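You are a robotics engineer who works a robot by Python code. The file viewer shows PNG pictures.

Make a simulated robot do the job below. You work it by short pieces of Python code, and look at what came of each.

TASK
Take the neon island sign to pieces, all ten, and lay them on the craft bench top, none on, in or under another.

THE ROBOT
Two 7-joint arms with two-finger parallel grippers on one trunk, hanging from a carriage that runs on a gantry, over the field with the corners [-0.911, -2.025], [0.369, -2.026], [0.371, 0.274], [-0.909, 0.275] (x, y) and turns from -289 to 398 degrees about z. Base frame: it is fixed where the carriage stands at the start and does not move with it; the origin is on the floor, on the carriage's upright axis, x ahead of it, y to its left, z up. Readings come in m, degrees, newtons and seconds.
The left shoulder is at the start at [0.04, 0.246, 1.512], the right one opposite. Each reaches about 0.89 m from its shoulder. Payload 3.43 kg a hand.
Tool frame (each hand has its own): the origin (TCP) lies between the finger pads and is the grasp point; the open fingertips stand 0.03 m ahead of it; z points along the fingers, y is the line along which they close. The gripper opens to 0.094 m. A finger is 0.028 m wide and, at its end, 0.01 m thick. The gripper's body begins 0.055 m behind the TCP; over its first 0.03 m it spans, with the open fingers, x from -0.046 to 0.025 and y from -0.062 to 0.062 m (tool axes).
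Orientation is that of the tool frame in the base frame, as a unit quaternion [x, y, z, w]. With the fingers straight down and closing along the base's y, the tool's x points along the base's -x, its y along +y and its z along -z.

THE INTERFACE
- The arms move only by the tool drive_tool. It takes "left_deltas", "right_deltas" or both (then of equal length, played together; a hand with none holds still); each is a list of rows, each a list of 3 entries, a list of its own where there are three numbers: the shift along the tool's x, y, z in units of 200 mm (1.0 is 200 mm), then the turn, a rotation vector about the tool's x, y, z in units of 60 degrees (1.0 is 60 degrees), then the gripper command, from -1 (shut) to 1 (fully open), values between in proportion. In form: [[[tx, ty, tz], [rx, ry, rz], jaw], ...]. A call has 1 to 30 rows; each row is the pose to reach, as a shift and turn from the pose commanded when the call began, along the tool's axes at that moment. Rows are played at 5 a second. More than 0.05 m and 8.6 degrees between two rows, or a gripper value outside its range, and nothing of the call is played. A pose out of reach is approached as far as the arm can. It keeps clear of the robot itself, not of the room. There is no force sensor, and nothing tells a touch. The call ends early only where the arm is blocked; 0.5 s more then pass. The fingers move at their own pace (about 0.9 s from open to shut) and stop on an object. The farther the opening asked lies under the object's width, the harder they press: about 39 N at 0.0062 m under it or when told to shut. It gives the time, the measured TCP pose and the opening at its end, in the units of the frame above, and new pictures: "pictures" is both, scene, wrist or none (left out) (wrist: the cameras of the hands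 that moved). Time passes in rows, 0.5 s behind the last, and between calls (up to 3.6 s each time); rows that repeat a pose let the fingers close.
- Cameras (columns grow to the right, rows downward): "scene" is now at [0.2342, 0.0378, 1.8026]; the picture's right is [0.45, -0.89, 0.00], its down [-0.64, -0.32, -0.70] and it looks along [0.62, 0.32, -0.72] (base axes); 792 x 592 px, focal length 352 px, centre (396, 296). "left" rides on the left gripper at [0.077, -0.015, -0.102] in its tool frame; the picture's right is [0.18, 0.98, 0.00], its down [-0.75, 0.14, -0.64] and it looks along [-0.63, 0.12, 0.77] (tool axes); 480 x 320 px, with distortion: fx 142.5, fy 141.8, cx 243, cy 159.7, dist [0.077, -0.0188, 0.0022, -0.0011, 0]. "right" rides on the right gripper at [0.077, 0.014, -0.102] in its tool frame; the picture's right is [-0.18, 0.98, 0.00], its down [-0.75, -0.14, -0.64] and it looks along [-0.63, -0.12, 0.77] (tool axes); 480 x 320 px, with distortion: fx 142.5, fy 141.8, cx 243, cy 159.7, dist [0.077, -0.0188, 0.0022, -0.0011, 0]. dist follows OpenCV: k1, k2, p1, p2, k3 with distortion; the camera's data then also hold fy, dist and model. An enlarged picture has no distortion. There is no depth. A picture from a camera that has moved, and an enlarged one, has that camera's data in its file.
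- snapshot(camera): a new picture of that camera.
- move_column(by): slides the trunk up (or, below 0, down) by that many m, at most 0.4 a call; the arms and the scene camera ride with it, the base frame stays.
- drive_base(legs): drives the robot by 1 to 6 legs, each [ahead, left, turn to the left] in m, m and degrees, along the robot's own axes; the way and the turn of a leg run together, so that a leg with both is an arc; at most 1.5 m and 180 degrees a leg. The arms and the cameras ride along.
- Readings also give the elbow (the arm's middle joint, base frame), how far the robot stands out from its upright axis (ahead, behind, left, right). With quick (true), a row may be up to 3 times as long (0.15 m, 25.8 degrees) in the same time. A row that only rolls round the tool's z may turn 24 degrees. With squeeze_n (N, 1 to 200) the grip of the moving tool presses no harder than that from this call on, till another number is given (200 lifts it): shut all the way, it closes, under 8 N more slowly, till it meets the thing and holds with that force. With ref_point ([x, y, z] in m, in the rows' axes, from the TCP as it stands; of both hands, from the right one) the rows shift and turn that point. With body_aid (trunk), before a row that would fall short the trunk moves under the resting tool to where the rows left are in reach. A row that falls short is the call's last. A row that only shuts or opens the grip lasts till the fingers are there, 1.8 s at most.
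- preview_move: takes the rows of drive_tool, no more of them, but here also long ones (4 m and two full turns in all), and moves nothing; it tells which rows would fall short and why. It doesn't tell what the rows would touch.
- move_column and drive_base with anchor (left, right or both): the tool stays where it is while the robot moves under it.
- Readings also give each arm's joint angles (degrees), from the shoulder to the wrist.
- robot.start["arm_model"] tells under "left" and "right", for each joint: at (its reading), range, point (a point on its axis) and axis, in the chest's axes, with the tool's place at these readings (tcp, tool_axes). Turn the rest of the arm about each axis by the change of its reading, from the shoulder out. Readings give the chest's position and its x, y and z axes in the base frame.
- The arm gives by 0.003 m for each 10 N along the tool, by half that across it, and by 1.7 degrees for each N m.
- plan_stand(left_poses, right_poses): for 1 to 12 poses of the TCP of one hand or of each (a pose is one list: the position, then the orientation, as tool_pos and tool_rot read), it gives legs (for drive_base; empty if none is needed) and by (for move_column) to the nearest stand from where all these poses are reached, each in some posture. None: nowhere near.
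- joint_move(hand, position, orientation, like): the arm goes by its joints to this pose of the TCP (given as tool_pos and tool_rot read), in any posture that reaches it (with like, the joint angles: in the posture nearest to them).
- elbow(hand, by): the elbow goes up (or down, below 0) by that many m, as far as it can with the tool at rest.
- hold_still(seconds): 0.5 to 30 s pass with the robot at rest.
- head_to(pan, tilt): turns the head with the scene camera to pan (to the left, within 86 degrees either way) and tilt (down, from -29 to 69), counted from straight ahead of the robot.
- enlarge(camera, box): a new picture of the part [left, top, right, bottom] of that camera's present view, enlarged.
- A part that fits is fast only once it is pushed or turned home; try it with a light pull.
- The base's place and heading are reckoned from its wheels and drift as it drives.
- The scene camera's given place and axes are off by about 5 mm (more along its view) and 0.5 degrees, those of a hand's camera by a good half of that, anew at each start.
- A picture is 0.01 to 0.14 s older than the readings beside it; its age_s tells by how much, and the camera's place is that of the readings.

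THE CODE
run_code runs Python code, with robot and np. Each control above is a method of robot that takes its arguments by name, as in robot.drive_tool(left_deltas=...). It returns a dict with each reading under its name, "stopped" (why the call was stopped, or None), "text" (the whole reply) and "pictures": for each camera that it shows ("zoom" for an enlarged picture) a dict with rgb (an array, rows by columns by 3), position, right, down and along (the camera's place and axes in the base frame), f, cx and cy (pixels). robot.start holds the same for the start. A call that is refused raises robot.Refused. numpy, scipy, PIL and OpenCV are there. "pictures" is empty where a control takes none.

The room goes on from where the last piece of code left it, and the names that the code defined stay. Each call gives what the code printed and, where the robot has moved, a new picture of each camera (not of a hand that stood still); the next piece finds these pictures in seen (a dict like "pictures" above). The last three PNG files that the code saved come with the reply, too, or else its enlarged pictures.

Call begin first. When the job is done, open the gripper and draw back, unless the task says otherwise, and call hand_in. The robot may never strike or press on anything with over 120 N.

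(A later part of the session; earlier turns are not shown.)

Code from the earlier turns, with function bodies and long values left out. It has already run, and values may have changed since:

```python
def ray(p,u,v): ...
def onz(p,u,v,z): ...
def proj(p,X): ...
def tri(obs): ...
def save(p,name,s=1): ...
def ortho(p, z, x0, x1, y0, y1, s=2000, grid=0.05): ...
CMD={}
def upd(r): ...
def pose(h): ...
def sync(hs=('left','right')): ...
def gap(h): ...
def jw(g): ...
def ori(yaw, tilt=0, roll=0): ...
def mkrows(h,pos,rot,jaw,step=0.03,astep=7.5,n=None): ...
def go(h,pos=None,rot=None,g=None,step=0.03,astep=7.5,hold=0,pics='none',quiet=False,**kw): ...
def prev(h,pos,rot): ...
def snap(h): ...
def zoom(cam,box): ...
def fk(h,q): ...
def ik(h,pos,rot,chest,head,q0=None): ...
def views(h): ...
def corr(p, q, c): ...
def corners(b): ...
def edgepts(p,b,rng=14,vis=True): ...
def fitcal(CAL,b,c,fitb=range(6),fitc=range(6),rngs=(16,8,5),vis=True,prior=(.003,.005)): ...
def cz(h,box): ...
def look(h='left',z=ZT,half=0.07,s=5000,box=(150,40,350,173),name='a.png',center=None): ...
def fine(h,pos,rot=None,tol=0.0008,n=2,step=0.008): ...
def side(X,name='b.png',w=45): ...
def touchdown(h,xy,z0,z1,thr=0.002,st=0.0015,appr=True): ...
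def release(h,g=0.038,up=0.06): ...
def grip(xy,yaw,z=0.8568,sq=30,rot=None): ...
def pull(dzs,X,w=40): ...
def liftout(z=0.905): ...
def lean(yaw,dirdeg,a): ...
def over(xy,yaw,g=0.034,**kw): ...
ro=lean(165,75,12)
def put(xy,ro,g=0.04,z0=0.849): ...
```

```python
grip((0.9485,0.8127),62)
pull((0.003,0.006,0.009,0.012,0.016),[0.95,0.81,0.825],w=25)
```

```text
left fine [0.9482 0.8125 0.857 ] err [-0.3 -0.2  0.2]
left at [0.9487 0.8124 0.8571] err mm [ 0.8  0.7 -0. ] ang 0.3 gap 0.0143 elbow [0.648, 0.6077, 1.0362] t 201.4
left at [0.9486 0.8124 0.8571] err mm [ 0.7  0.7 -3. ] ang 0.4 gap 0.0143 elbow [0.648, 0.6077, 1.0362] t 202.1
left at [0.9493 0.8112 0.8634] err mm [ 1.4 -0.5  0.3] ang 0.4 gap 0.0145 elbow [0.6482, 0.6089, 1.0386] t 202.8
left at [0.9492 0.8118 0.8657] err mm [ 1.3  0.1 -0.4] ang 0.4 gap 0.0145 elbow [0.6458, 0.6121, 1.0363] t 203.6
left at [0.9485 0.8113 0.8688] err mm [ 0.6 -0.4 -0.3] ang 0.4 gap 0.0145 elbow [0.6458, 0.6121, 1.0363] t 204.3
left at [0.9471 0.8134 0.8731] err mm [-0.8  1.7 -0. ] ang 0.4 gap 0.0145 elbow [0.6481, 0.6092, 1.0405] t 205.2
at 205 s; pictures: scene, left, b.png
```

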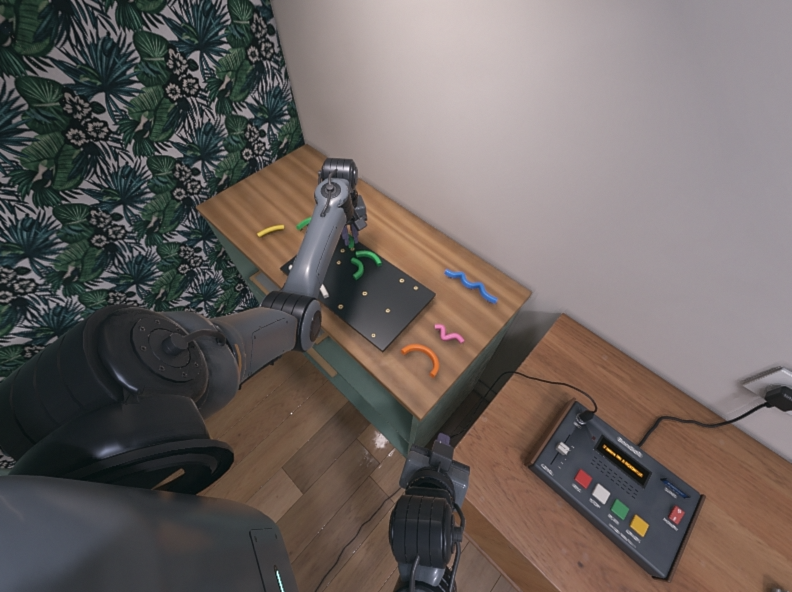

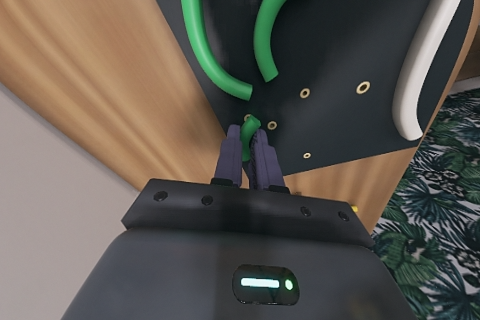

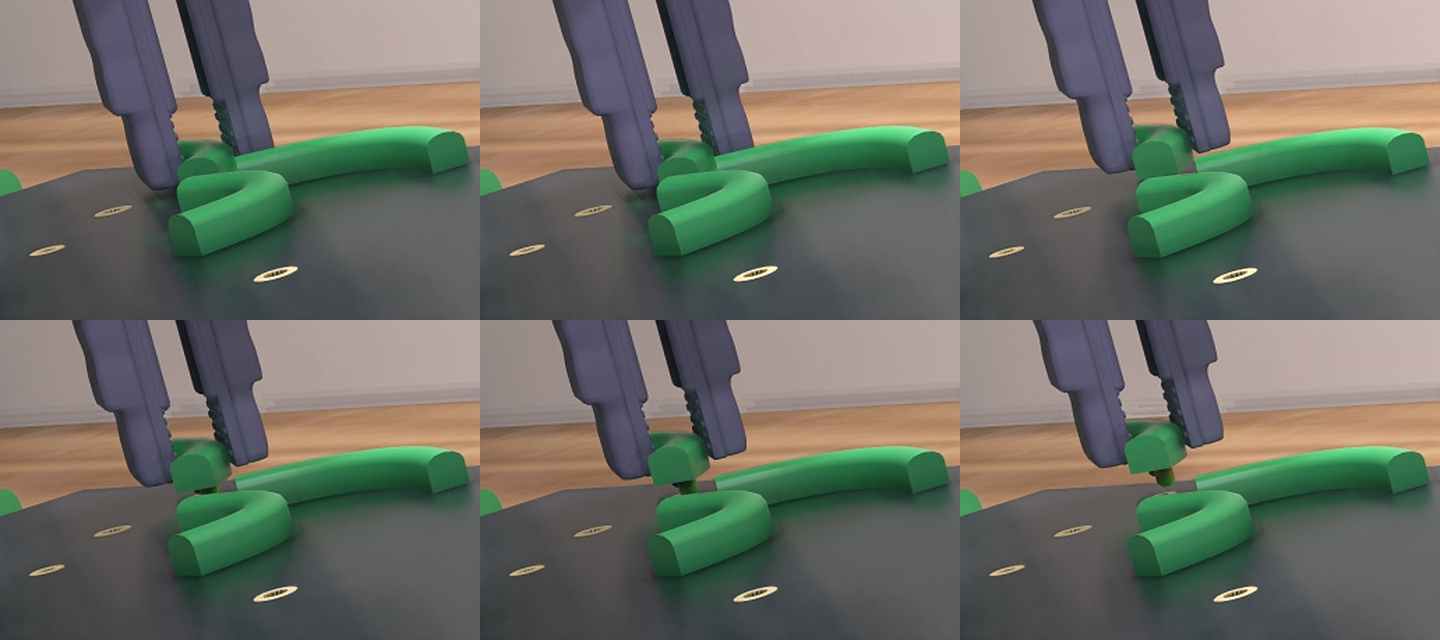

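```python
put((0.998,0.447),ori(90),g=0.038,z0=0.847)
over((0.9565,0.743),105,g=0.03)
```

```text
left at [0.9987 0.4472 0.8941] err mm [ 0.7  0.2 -0.9] ang 0.3 gap 0.0145 elbow [0.6565, 0.4972, 1.0182] t 209.3
0.8455:0.1 0.8440:-2.1 0.8425:-1.2 0.8410:-0.2 0.8395:1.5 0.8380:3.0 final [0.9991 0.4475 0.841 ]
left at [0.9977 0.4452 0.8962] err mm [-0.3 -1.8 -0.1] ang 0.2 gap 0.0381 elbow [0.6555, 0.4966, 1.0197] t 219.6
left at [0.9562 0.7433 0.881 ] err mm [-0.3  0.3 -1. ] ang 0.0 gap 0.0303 elbow [0.6391, 0.5882, 1.0225] t 223.1
at 223 s; pictures: scene, left, c.png, a.png
```

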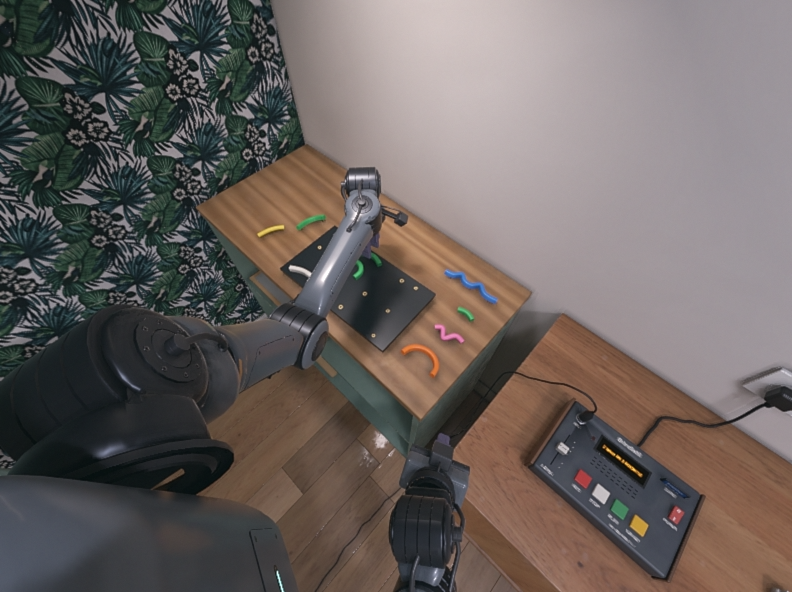

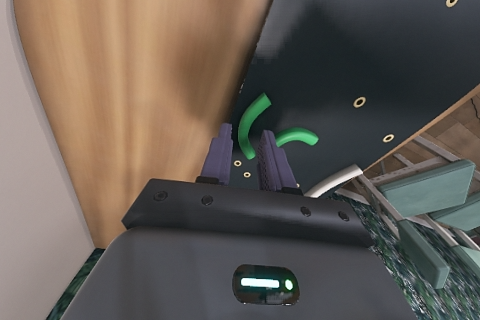

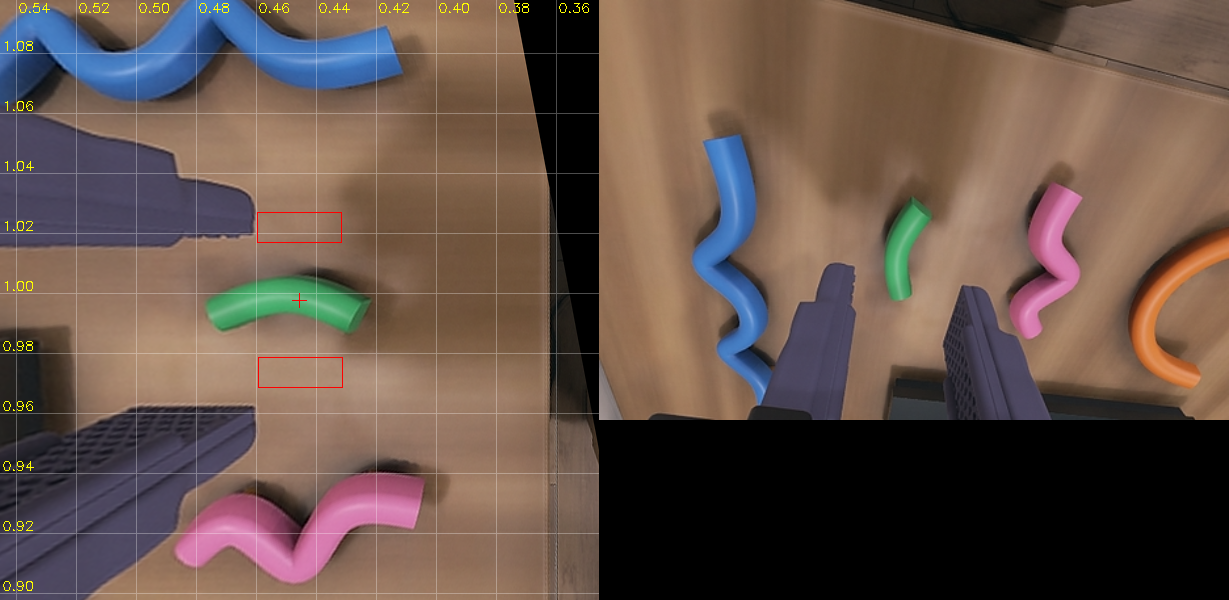

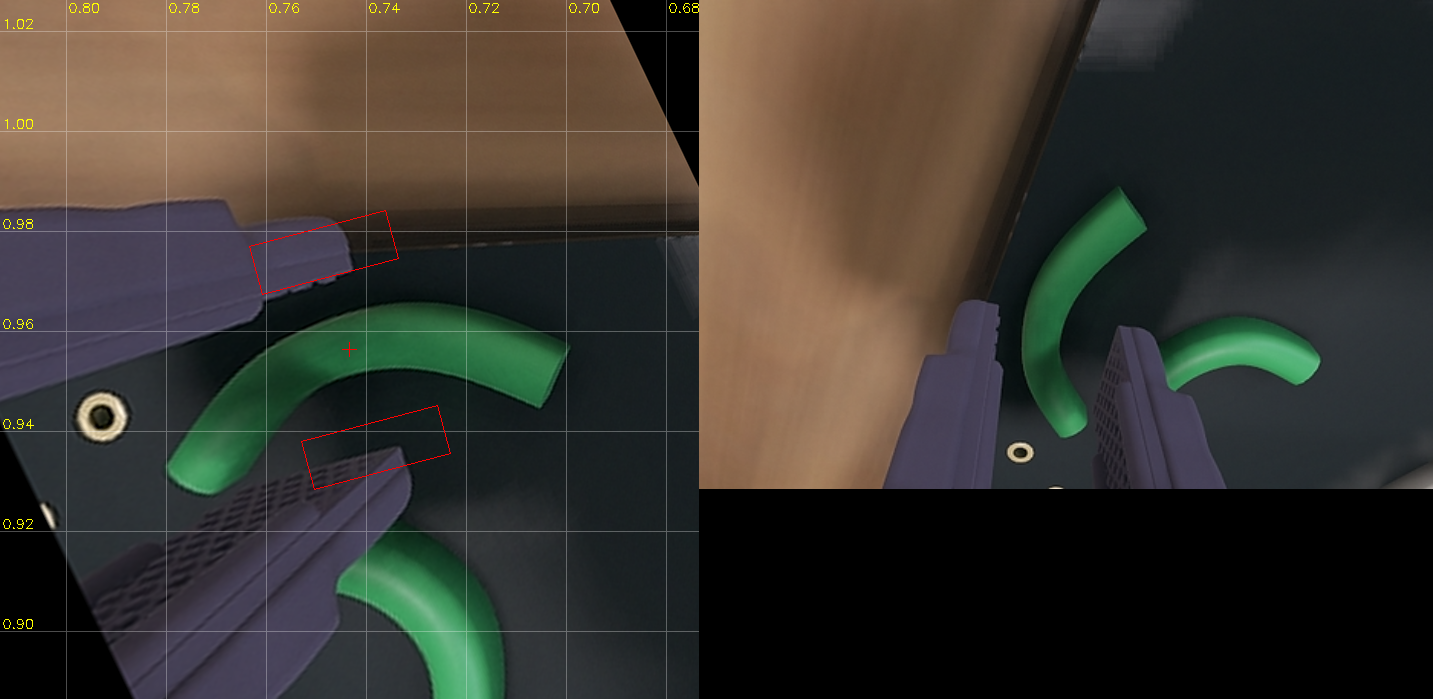

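```python
grip((0.9568,0.743),105)
pull((0.003,0.006,0.009,0.012,0.016),[0.955,0.74,0.825],w=25)
```

```text
left fine [0.9574 0.7428 0.8571] err [ 0.6 -0.2  0.3]
left at [0.9573 0.7428 0.857 ] err mm [ 1.1 -0.3  0.5] ang 0.1 gap 0.0137 elbow [0.6409, 0.5795, 1.022] t 227.4
left at [0.9572 0.7428 0.8573] err mm [ 1.  -0.3 -2.2] ang 0.3 gap 0.0137 elbow [0.6409, 0.5795, 1.022] t 228.1
left at [0.9559 0.7432 0.859 ] err mm [-0.3  0.1 -3.5] ang 0.5 gap 0.0137 elbow [0.6366, 0.5784, 1.0239] t 228.9
left at [0.9576 0.7435 0.8648] err mm [ 1.4  0.4 -0.7] ang 0.1 gap 0.0137 elbow [0.6393, 0.5832, 1.0261] t 229.5
left at [0.957  0.7436 0.8689] err mm [0.8 0.5 0.4] ang 0.1 gap 0.0137 elbow [0.6393, 0.5832, 1.0261] t 230.2
left at [0.9563 0.7445 0.8712] err mm [ 0.1  1.4 -1.3] ang 0.2 gap 0.0137 elbow [0.6384, 0.5863, 1.0258] t 231.1
at 231 s; pictures: scene, left, b.png
```

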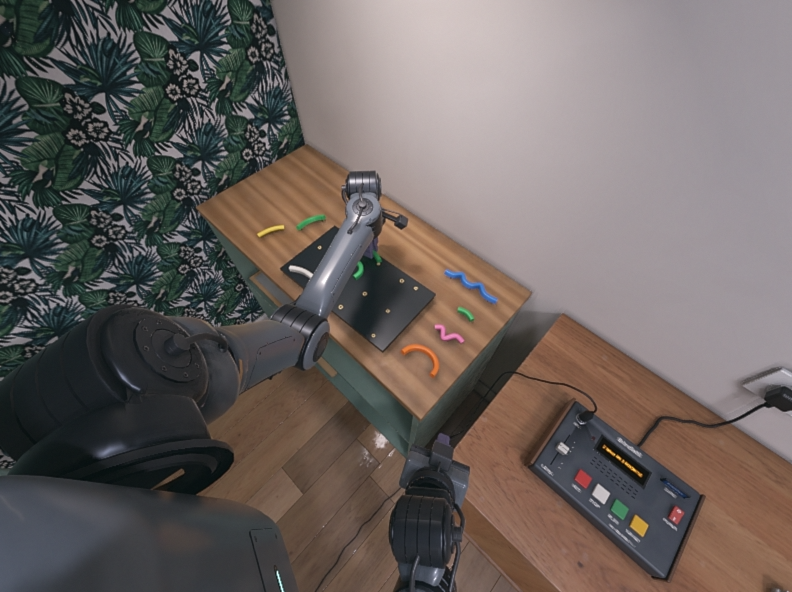

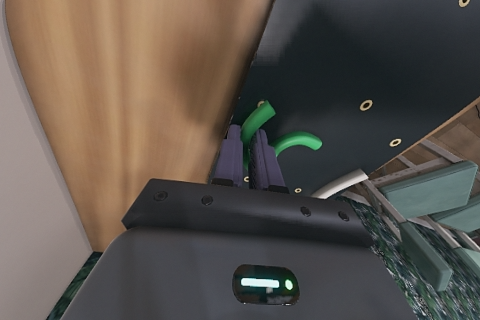

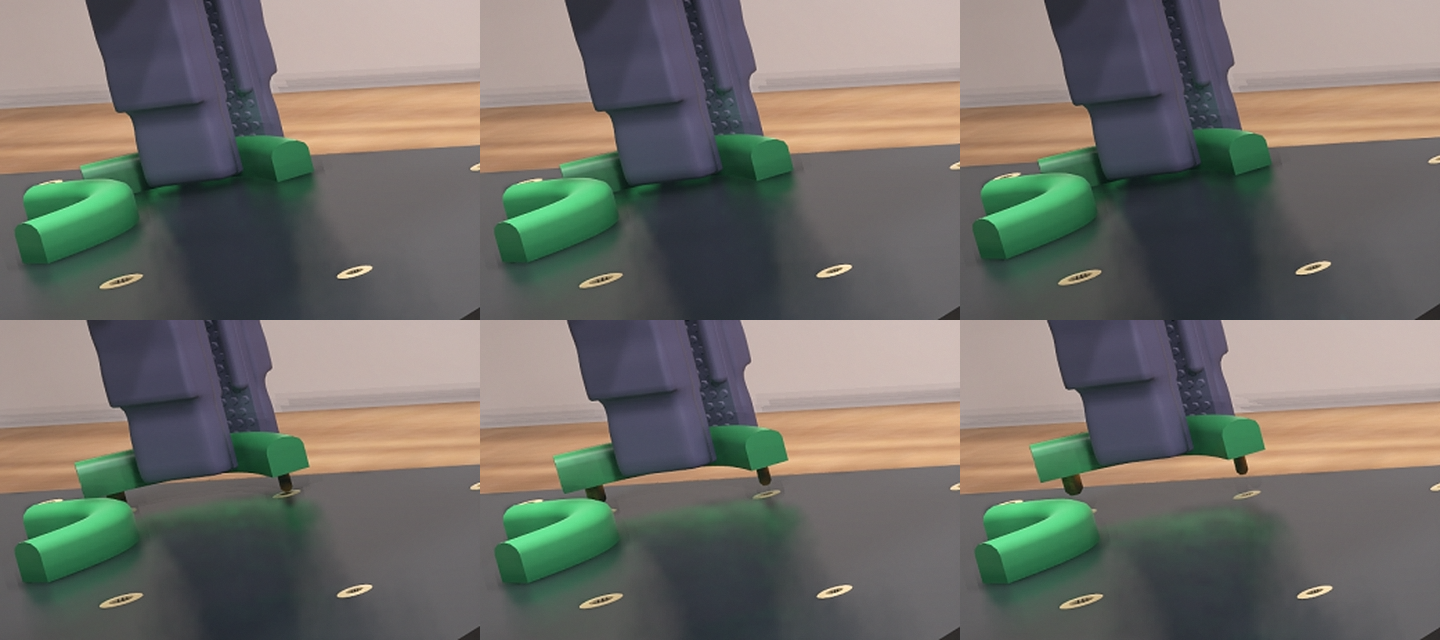

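```python
put((1.04,0.85),lean(100,10,12))
for y in (53,233): print(y,prev('left',[0.907,0.734,0.89],ori(y)))
```

```text
left at [1.0402 0.8497 0.8937] err mm [ 0.2 -0.3 -1.3] ang 0.2 gap 0.0137 elbow [0.713, 0.6269, 1.1084] t 233.7
0.8475:-1.0 0.8460:0.2 0.8445:-1.0 0.8430:-0.0 0.8415:0.4 0.8400:1.7 0.8385:3.2 final [1.041  0.8503 0.8417]
left at [1.0399 0.8506 0.8974] err mm [-0.1  0.6  0.4] ang 0.0 gap 0.0395 elbow [0.7147, 0.6278, 1.1074] t 244.6
53 every row is in reach
233 every row is in reach
at 245 s; pictures: scene, left, c.png
```

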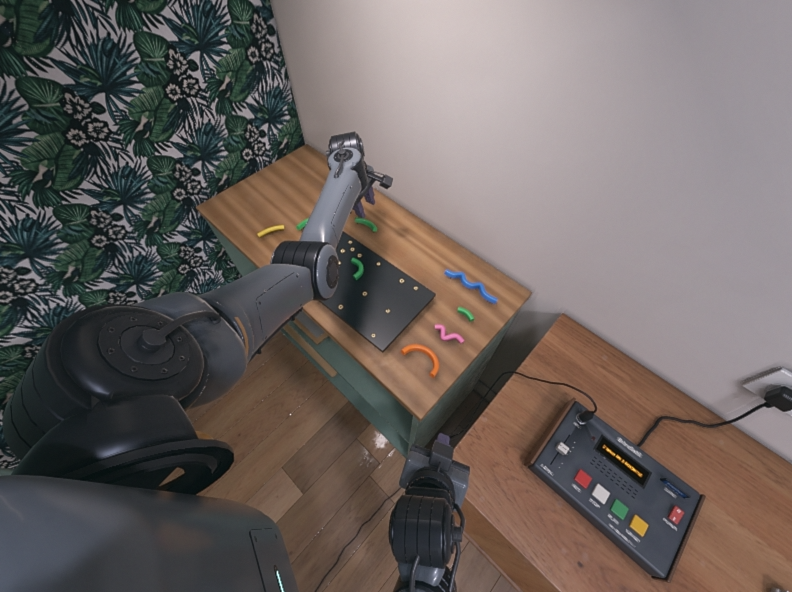

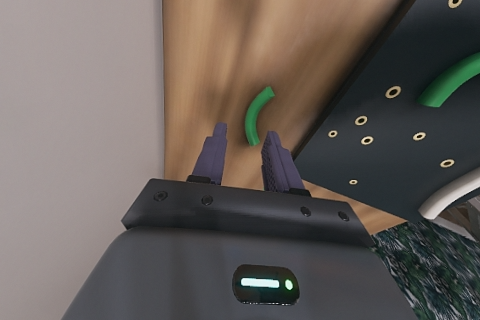

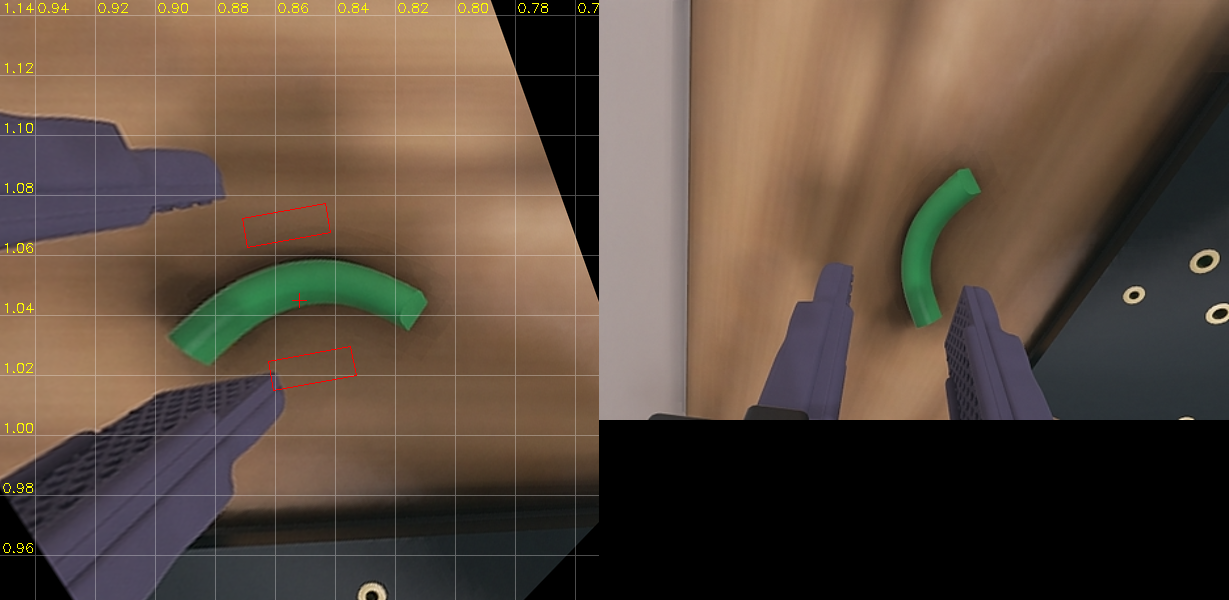

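```python
over((0.906,0.735),53,g=0.036)
```

```text
left at [0.9075 0.7355 0.8827] err mm [1.5 0.5 0.7] ang 0.3 gap 0.0356 elbow [0.5962, 0.5581, 0.9961] t 247.6
at 248 s; pictures: scene, left, a.png
```

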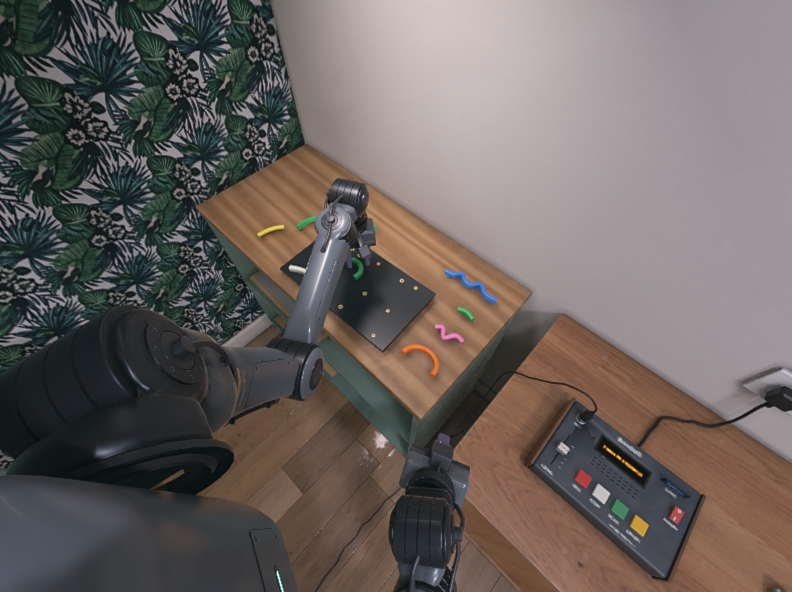

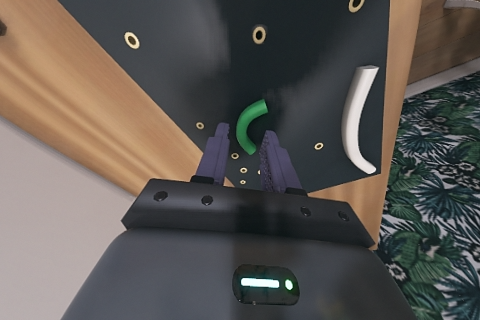

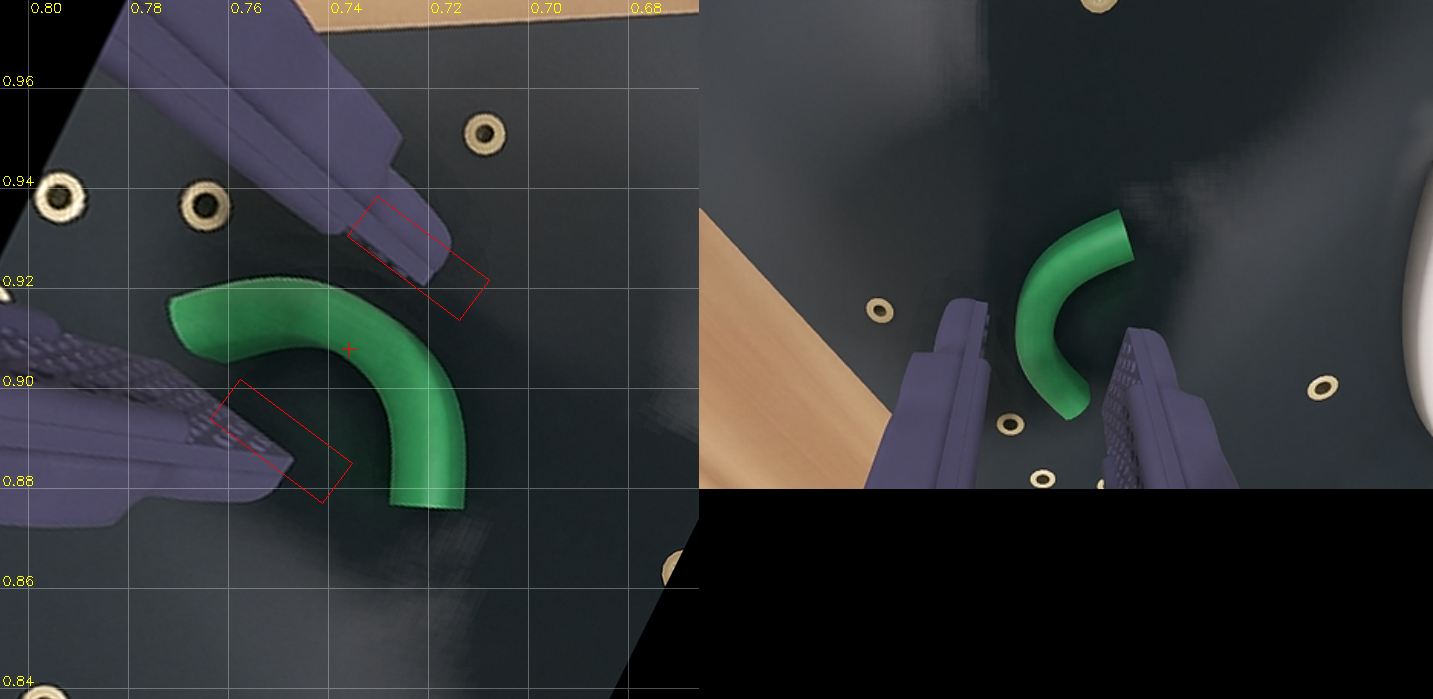

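```python
grip((0.9078,0.7332),53)
pull((0.003,0.006,0.009,0.012,0.016),[0.905,0.735,0.825],w=25)
```

```text
left fine [0.9093 0.7334 0.858 ] err [1.5 0.2 1.2]
left at [0.9076 0.7344 0.8582] err mm [-0.1  0.6 -0.4] ang 1.0 gap 0.0164 elbow [0.5954, 0.5594, 0.9973] t 252.7
left at [0.9079 0.7341 0.8593] err mm [ 0.2  0.3 -2.3] ang 0.2 gap 0.0160 elbow [0.5921, 0.556, 0.9941] t 253.4
left at [0.9067 0.7345 0.8606] err mm [-1.   0.7 -4. ] ang 0.2 gap 0.0160 elbow [0.5955, 0.5601, 0.9952] t 254.1
left at [0.9068 0.7346 0.8675] err mm [-0.9  0.8 -0.1] ang 0.3 gap 0.0160 elbow [0.598, 0.5572, 0.9967] t 255.2
left at [0.9082 0.735  0.8698] err mm [ 0.5  1.2 -0.8] ang 0.3 gap 0.0160 elbow [0.598, 0.5572, 0.9967] t 255.9
left at [0.9071 0.7344 0.8732] err mm [-0.6  0.6 -1.4] ang 0.1 gap 0.0160 elbow [0.5954, 0.561, 0.9948] t 256.8
at 257 s; pictures: scene, left, b.png
```

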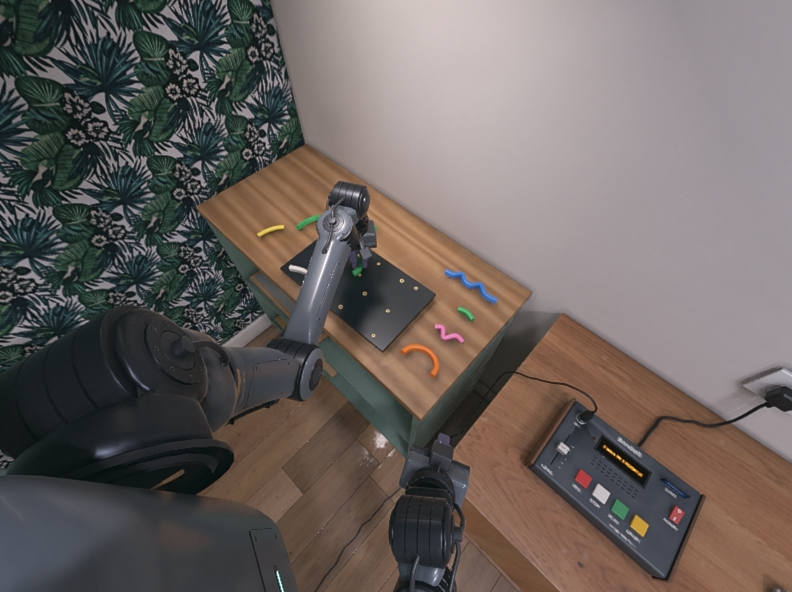

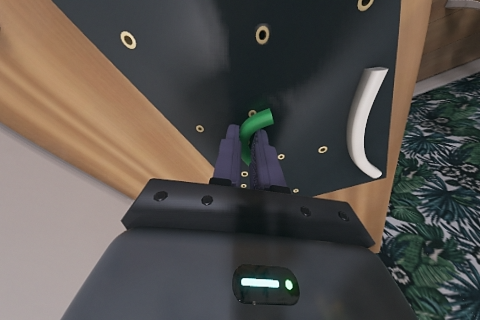

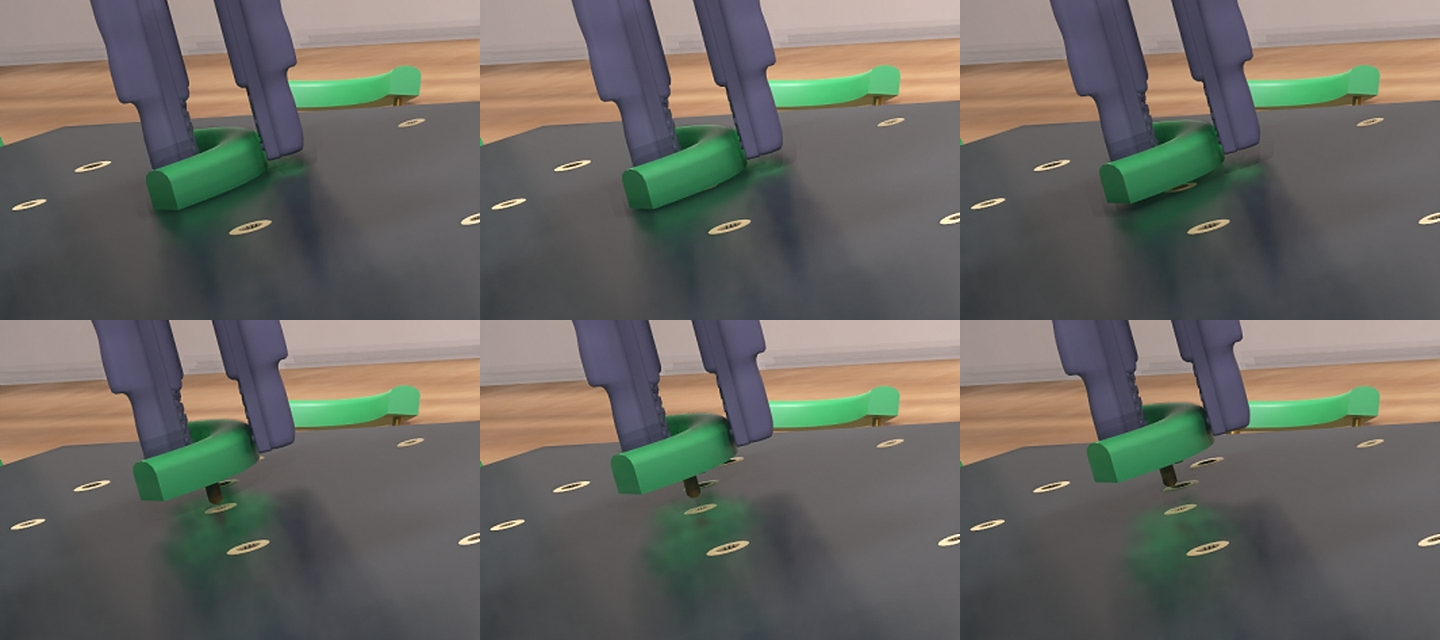

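```python
go('left',[0.907,0.74,0.895],step=0.01)
t=prev('left',[0.87,0.85,0.895],ori(120));print(t);assert 'every' in t
go('left',[0.87,0.85,0.895],ori(120))
put((0.815,0.968),ori(172),g=0.038,z0=0.848)
over((0.802,0.80),90,g=0.034,half=0.09,s=4000,box=(130,20,370,180))
```

```text
left at [0.9065 0.7409 0.8938] err mm [-0.5  0.9 -1.2] ang 0.1 gap 0.0160 elbow [0.5998, 0.565, 0.9972] t 257.7
every row is in reach
left at [0.8699 0.8501 0.8952] err mm [-0.1  0.1  0.2] ang 0.3 gap 0.0160 elbow [0.5989, 0.6242, 1.0179] t 259.9
left at [0.8156 0.9669 0.8956] err mm [ 0.6 -1.1  0.6] ang 0.3 gap 0.0160 elbow [0.6134, 0.6832, 1.0613] t 262.1
0.8465:-0.6 0.8450:-0.4 0.8435:-1.1 0.8420:-1.5 0.8405:-0.1 0.8390:1.3 0.8375:4.0 final [0.8145 0.968  0.8415]
left at [0.8142 0.9684 0.8969] err mm [-0.8  0.4  0.1] ang 0.1 gap 0.0376 elbow [0.6146, 0.6862, 1.0612] t 272.8
left at [0.8025 0.8001 0.8818] err mm [ 0.5  0.1 -0.2] ang 0.3 gap 0.0339 elbow [0.5337, 0.5721, 0.9795] t 276.5
at 277 s; pictures: scene, left, c.png, a.png
```

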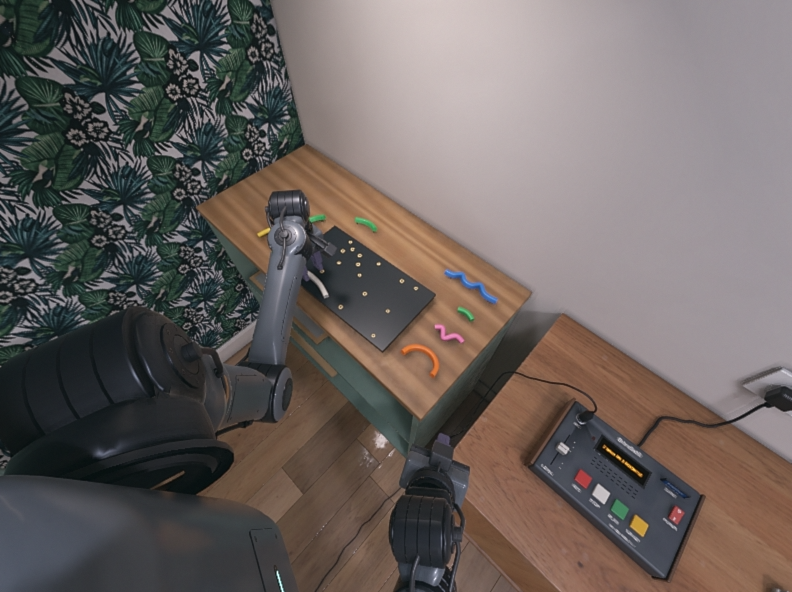

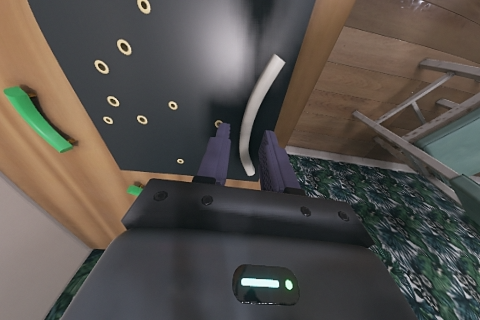

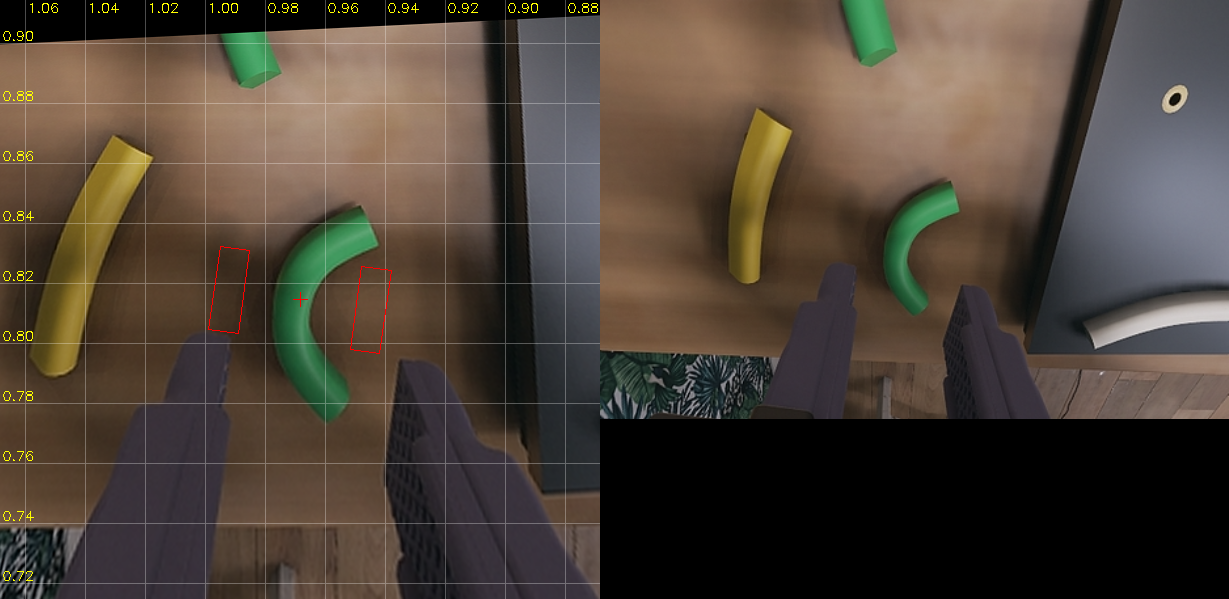

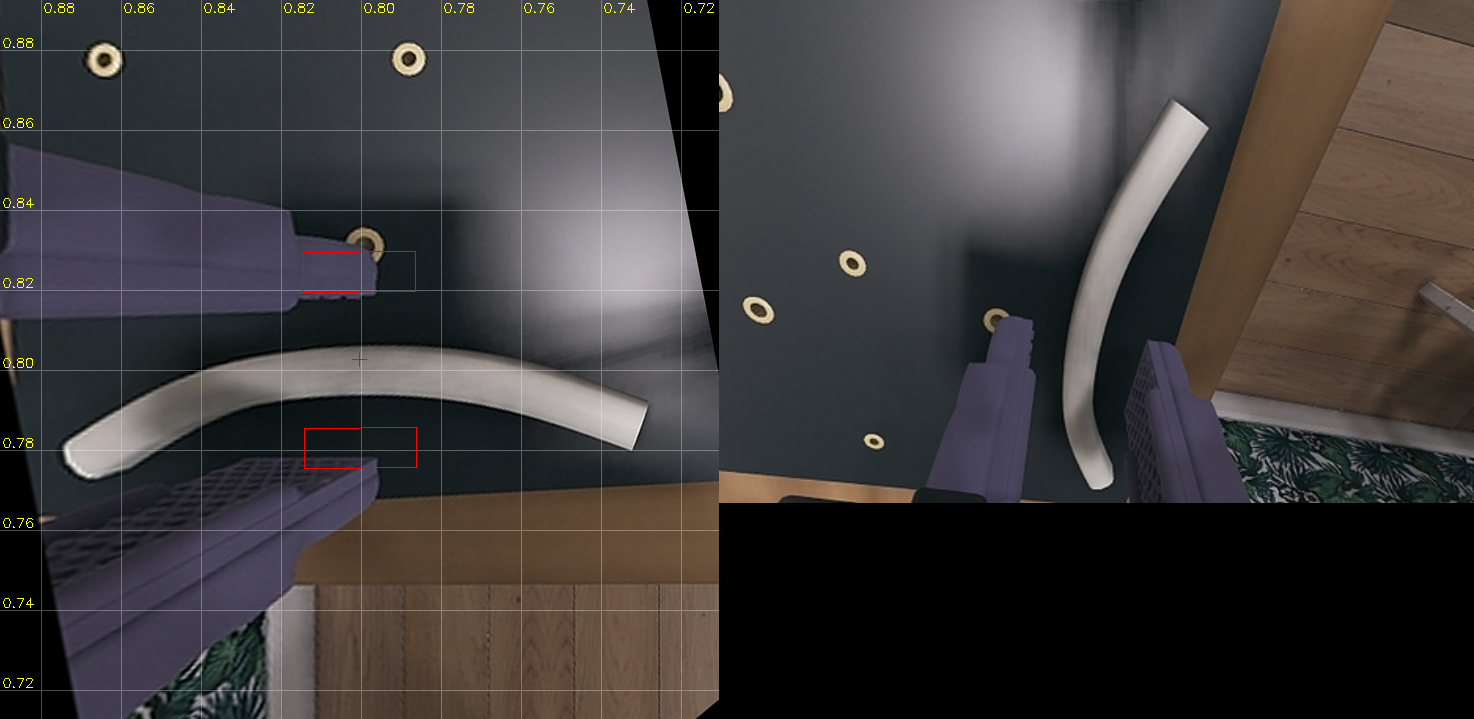

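```python
grip((0.7995,0.80),92)
pull((0.003,0.006,0.009,0.012,0.016),[0.795,0.79,0.825],w=30)
```

```text
left fine [0.7995 0.8001 0.8562] err [ 0.   0.1 -0.6]
left at [0.8    0.7998 0.8552] err mm [ 1.3  0.2 -1.8] ang 0.3 gap 0.0113 elbow [0.5282, 0.5633, 0.9809] t 281.1
left at [0.798  0.7986 0.8562] err mm [-0.7 -1.  -3.8] ang 0.2 gap 0.0113 elbow [0.5282, 0.5633, 0.9809] t 281.8
left at [0.7985 0.7985 0.8614] err mm [-0.2 -1.1 -1.6] ang 0.3 gap 0.0112 elbow [0.5322, 0.5653, 0.9804] t 282.5
left at [0.7997 0.7996 0.8653] err mm [ 1.  -0.  -0.7] ang 0.4 gap 0.0112 elbow [0.5333, 0.5687, 0.9803] t 283.2
left at [0.7999 0.7996 0.8678] err mm [ 1.2 -0.  -1.2] ang 0.4 gap 0.0112 elbow [0.5321, 0.5667, 0.9816] t 283.9
left at [0.7982 0.7993 0.8717] err mm [-0.5 -0.3 -1.3] ang 0.3 gap 0.0112 elbow [0.5328, 0.5675, 0.9827] t 284.9
at 285 s; pictures: scene, left, b.png
```

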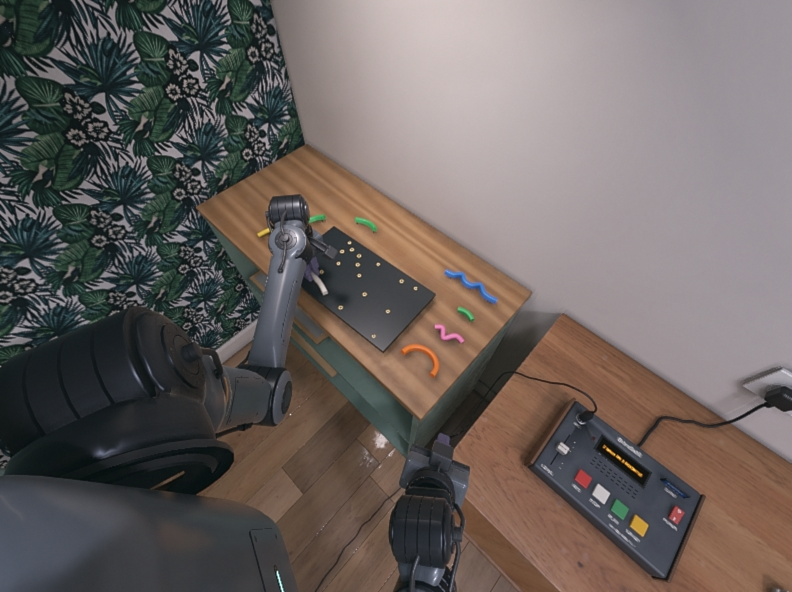

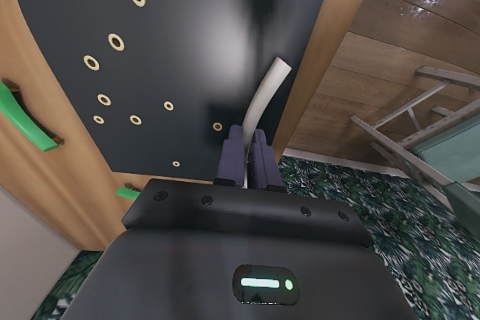

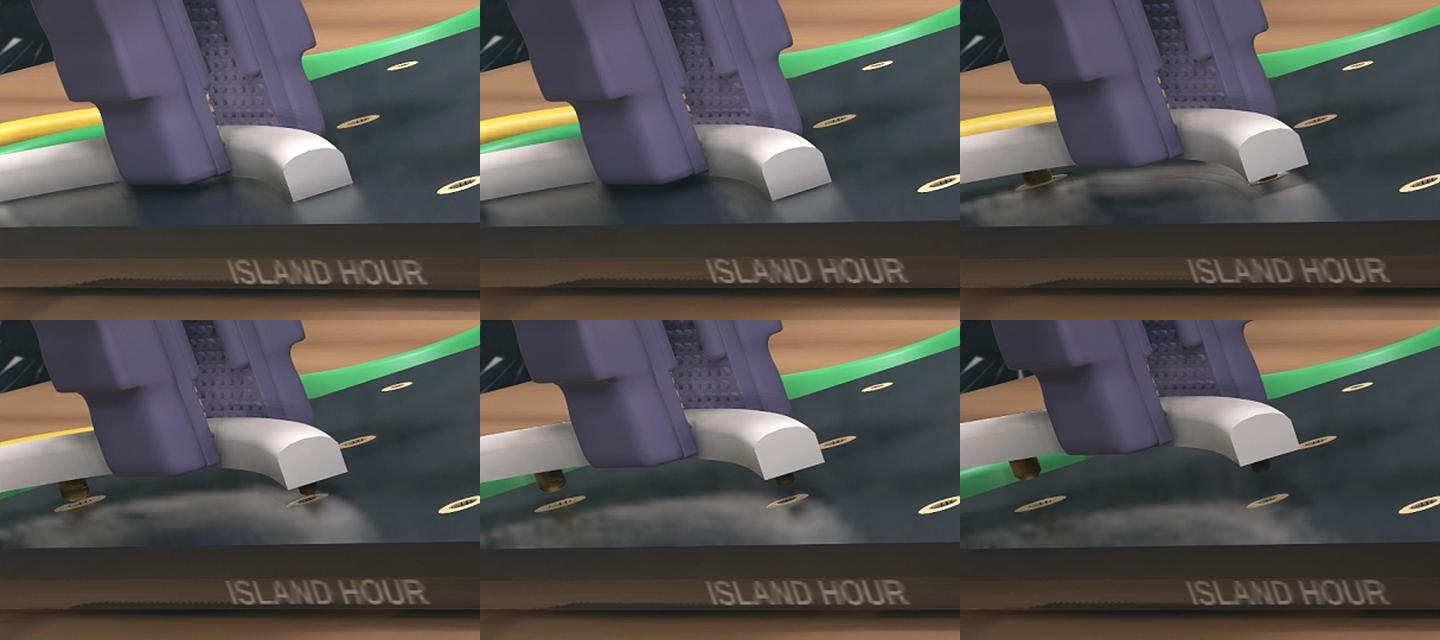

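```python
put((1.06,0.692),ori(90),g=0.038,z0=0.846)
```

```text
left at [1.0591 0.6915 0.8938] err mm [-0.9 -0.5 -1.2] ang 0.2 gap 0.0112 elbow [0.7197, 0.5732, 1.0845] t 288.5
0.8445:-1.0 0.8430:-1.9 0.8415:-0.5 0.8400:-0.1 0.8385:1.4 0.8370:2.8 final [1.062  0.6921 0.8398]
left at [1.0601 0.6922 0.895 ] err mm [ 0.1  0.2 -0.1] ang 0.2 gap 0.0382 elbow [0.7207, 0.5723, 1.0854] t 299.2
at 299 s; pictures: scene, left, c.png
```

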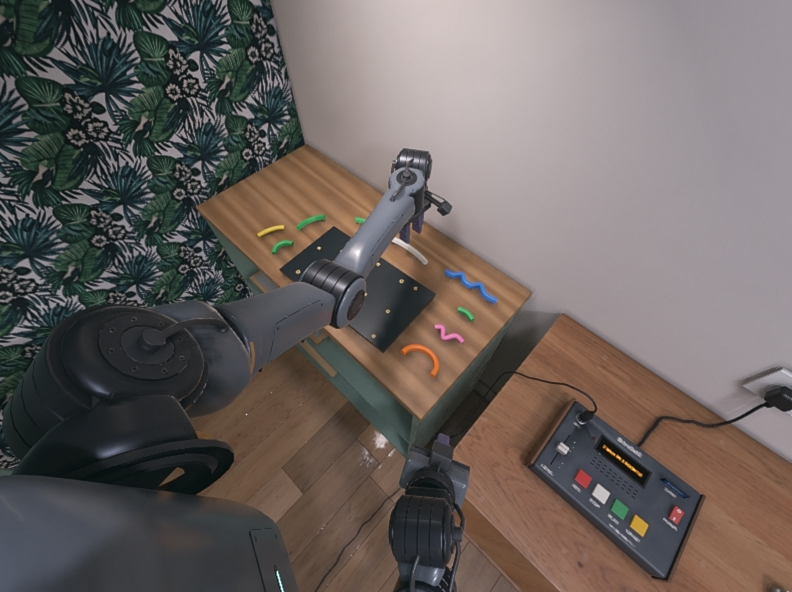

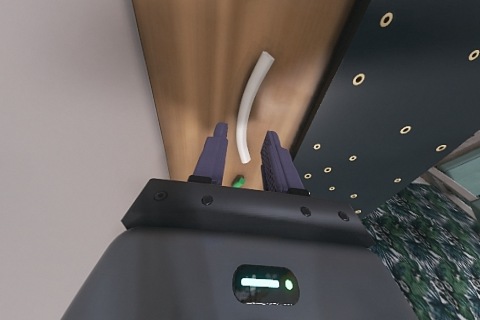

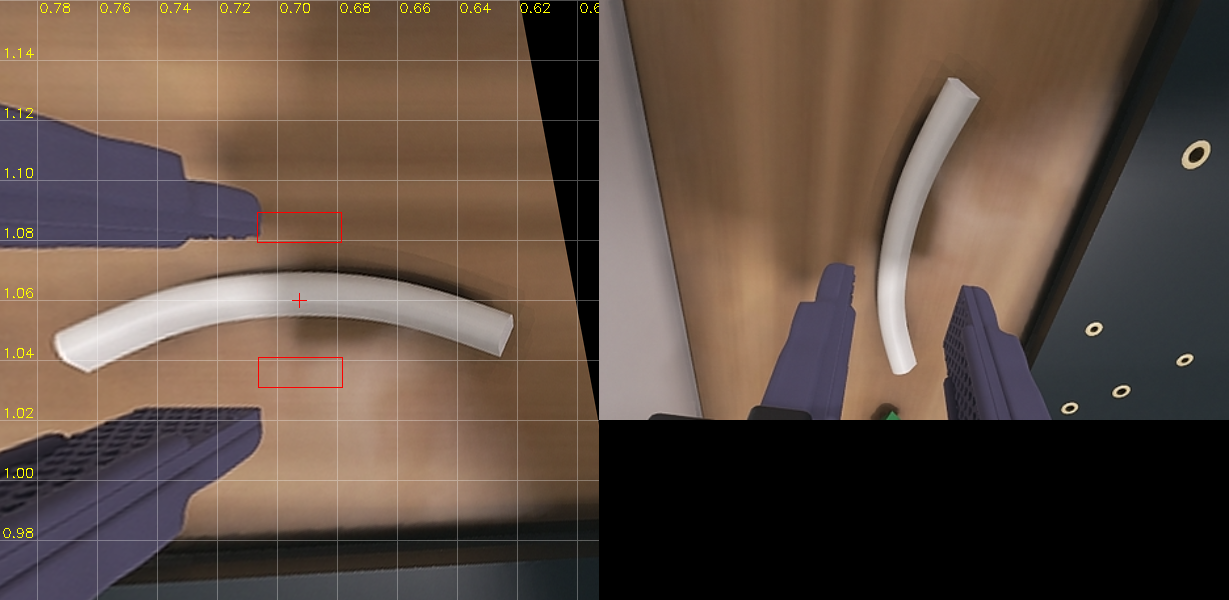

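```python
r=upd(robot.move_column(by=0.2));sync()
t=prev('left',[0.62,0.88,1.06],ori(90,10));print(t)
if 'every row' in t: go('left',[0.62,0.88,1.06],ori(90,10),g=0.094,hold=3)
go('right',g=0.094,hold=4)
r=upd(robot.hold_still(seconds=2));print(r['text'])
S=snap('scene');u=proj(S,[0.94,0.72,0.81])[0];print(u)
F=zoom('scene',[u[0]-150,u[1]-112,u[0]+150,u[1]+112]);save(F,'a.png',1.5)
save(ortho(F,0.815,0.70,1.22,0.33,1.12,s=1600,grid=0.1),'b.png')
```

```text
every row is in reach
left at [0.62   0.8807 1.0581] err mm [ 0.   0.7 -1.9] ang 0.2 gap 0.0938 elbow [0.4543, 0.5349, 1.1707] t 306.3
right at [0.6896 0.2893 1.1194] err mm [-1.  -0.1  0.9] ang 0.0 gap 0.0938 elbow [0.4153, -0.0686, 1.1926] t 308.3
clock: 310.3
left_tool_pos: [0.6202, 0.8806, 1.0581]
left_tool_rot: [-0.704, 0.705, 0.06, 0.062]
left_finger_gap: 0.0938
left_joint angles: [-6.5, 0.4, 79.1, 107.7, 11.7, -98.4, 18.0]
left_elbow: [0.4543, 0.5349, 1.1707]
right_tool_pos: [0.6896, 0.2893, 1.1194]
right_tool_rot: [-0.18, 0.923, 0.063, 0.335]
right_finger_gap: 0.0938
right_joint angles: [20.3, 15.1, -82.7, 117.6, 26.4, -75.3, 20.5]
right_elbow: [0.4153, -0.0686, 1.1926]
trunk travel left (down, up): [-0.661, 0.12]
robot x, y, heading: [0.3591, 0.2709, -18.4]
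stands out: [0.368, 0.094, 0.697, 0.37]
chest position: [0.3611, 0.2726, 1.5075]
chest axes: [[0.9502, -0.3116, 0.0], [0.3116, 0.9502, 0.0], [0.0, 0.0, 1.0]]
head pan, tilt: [62.0, 56.9]
[376.63   309.5495]
at 310 s; pictures: scene, right, left, a.png, b.png
```

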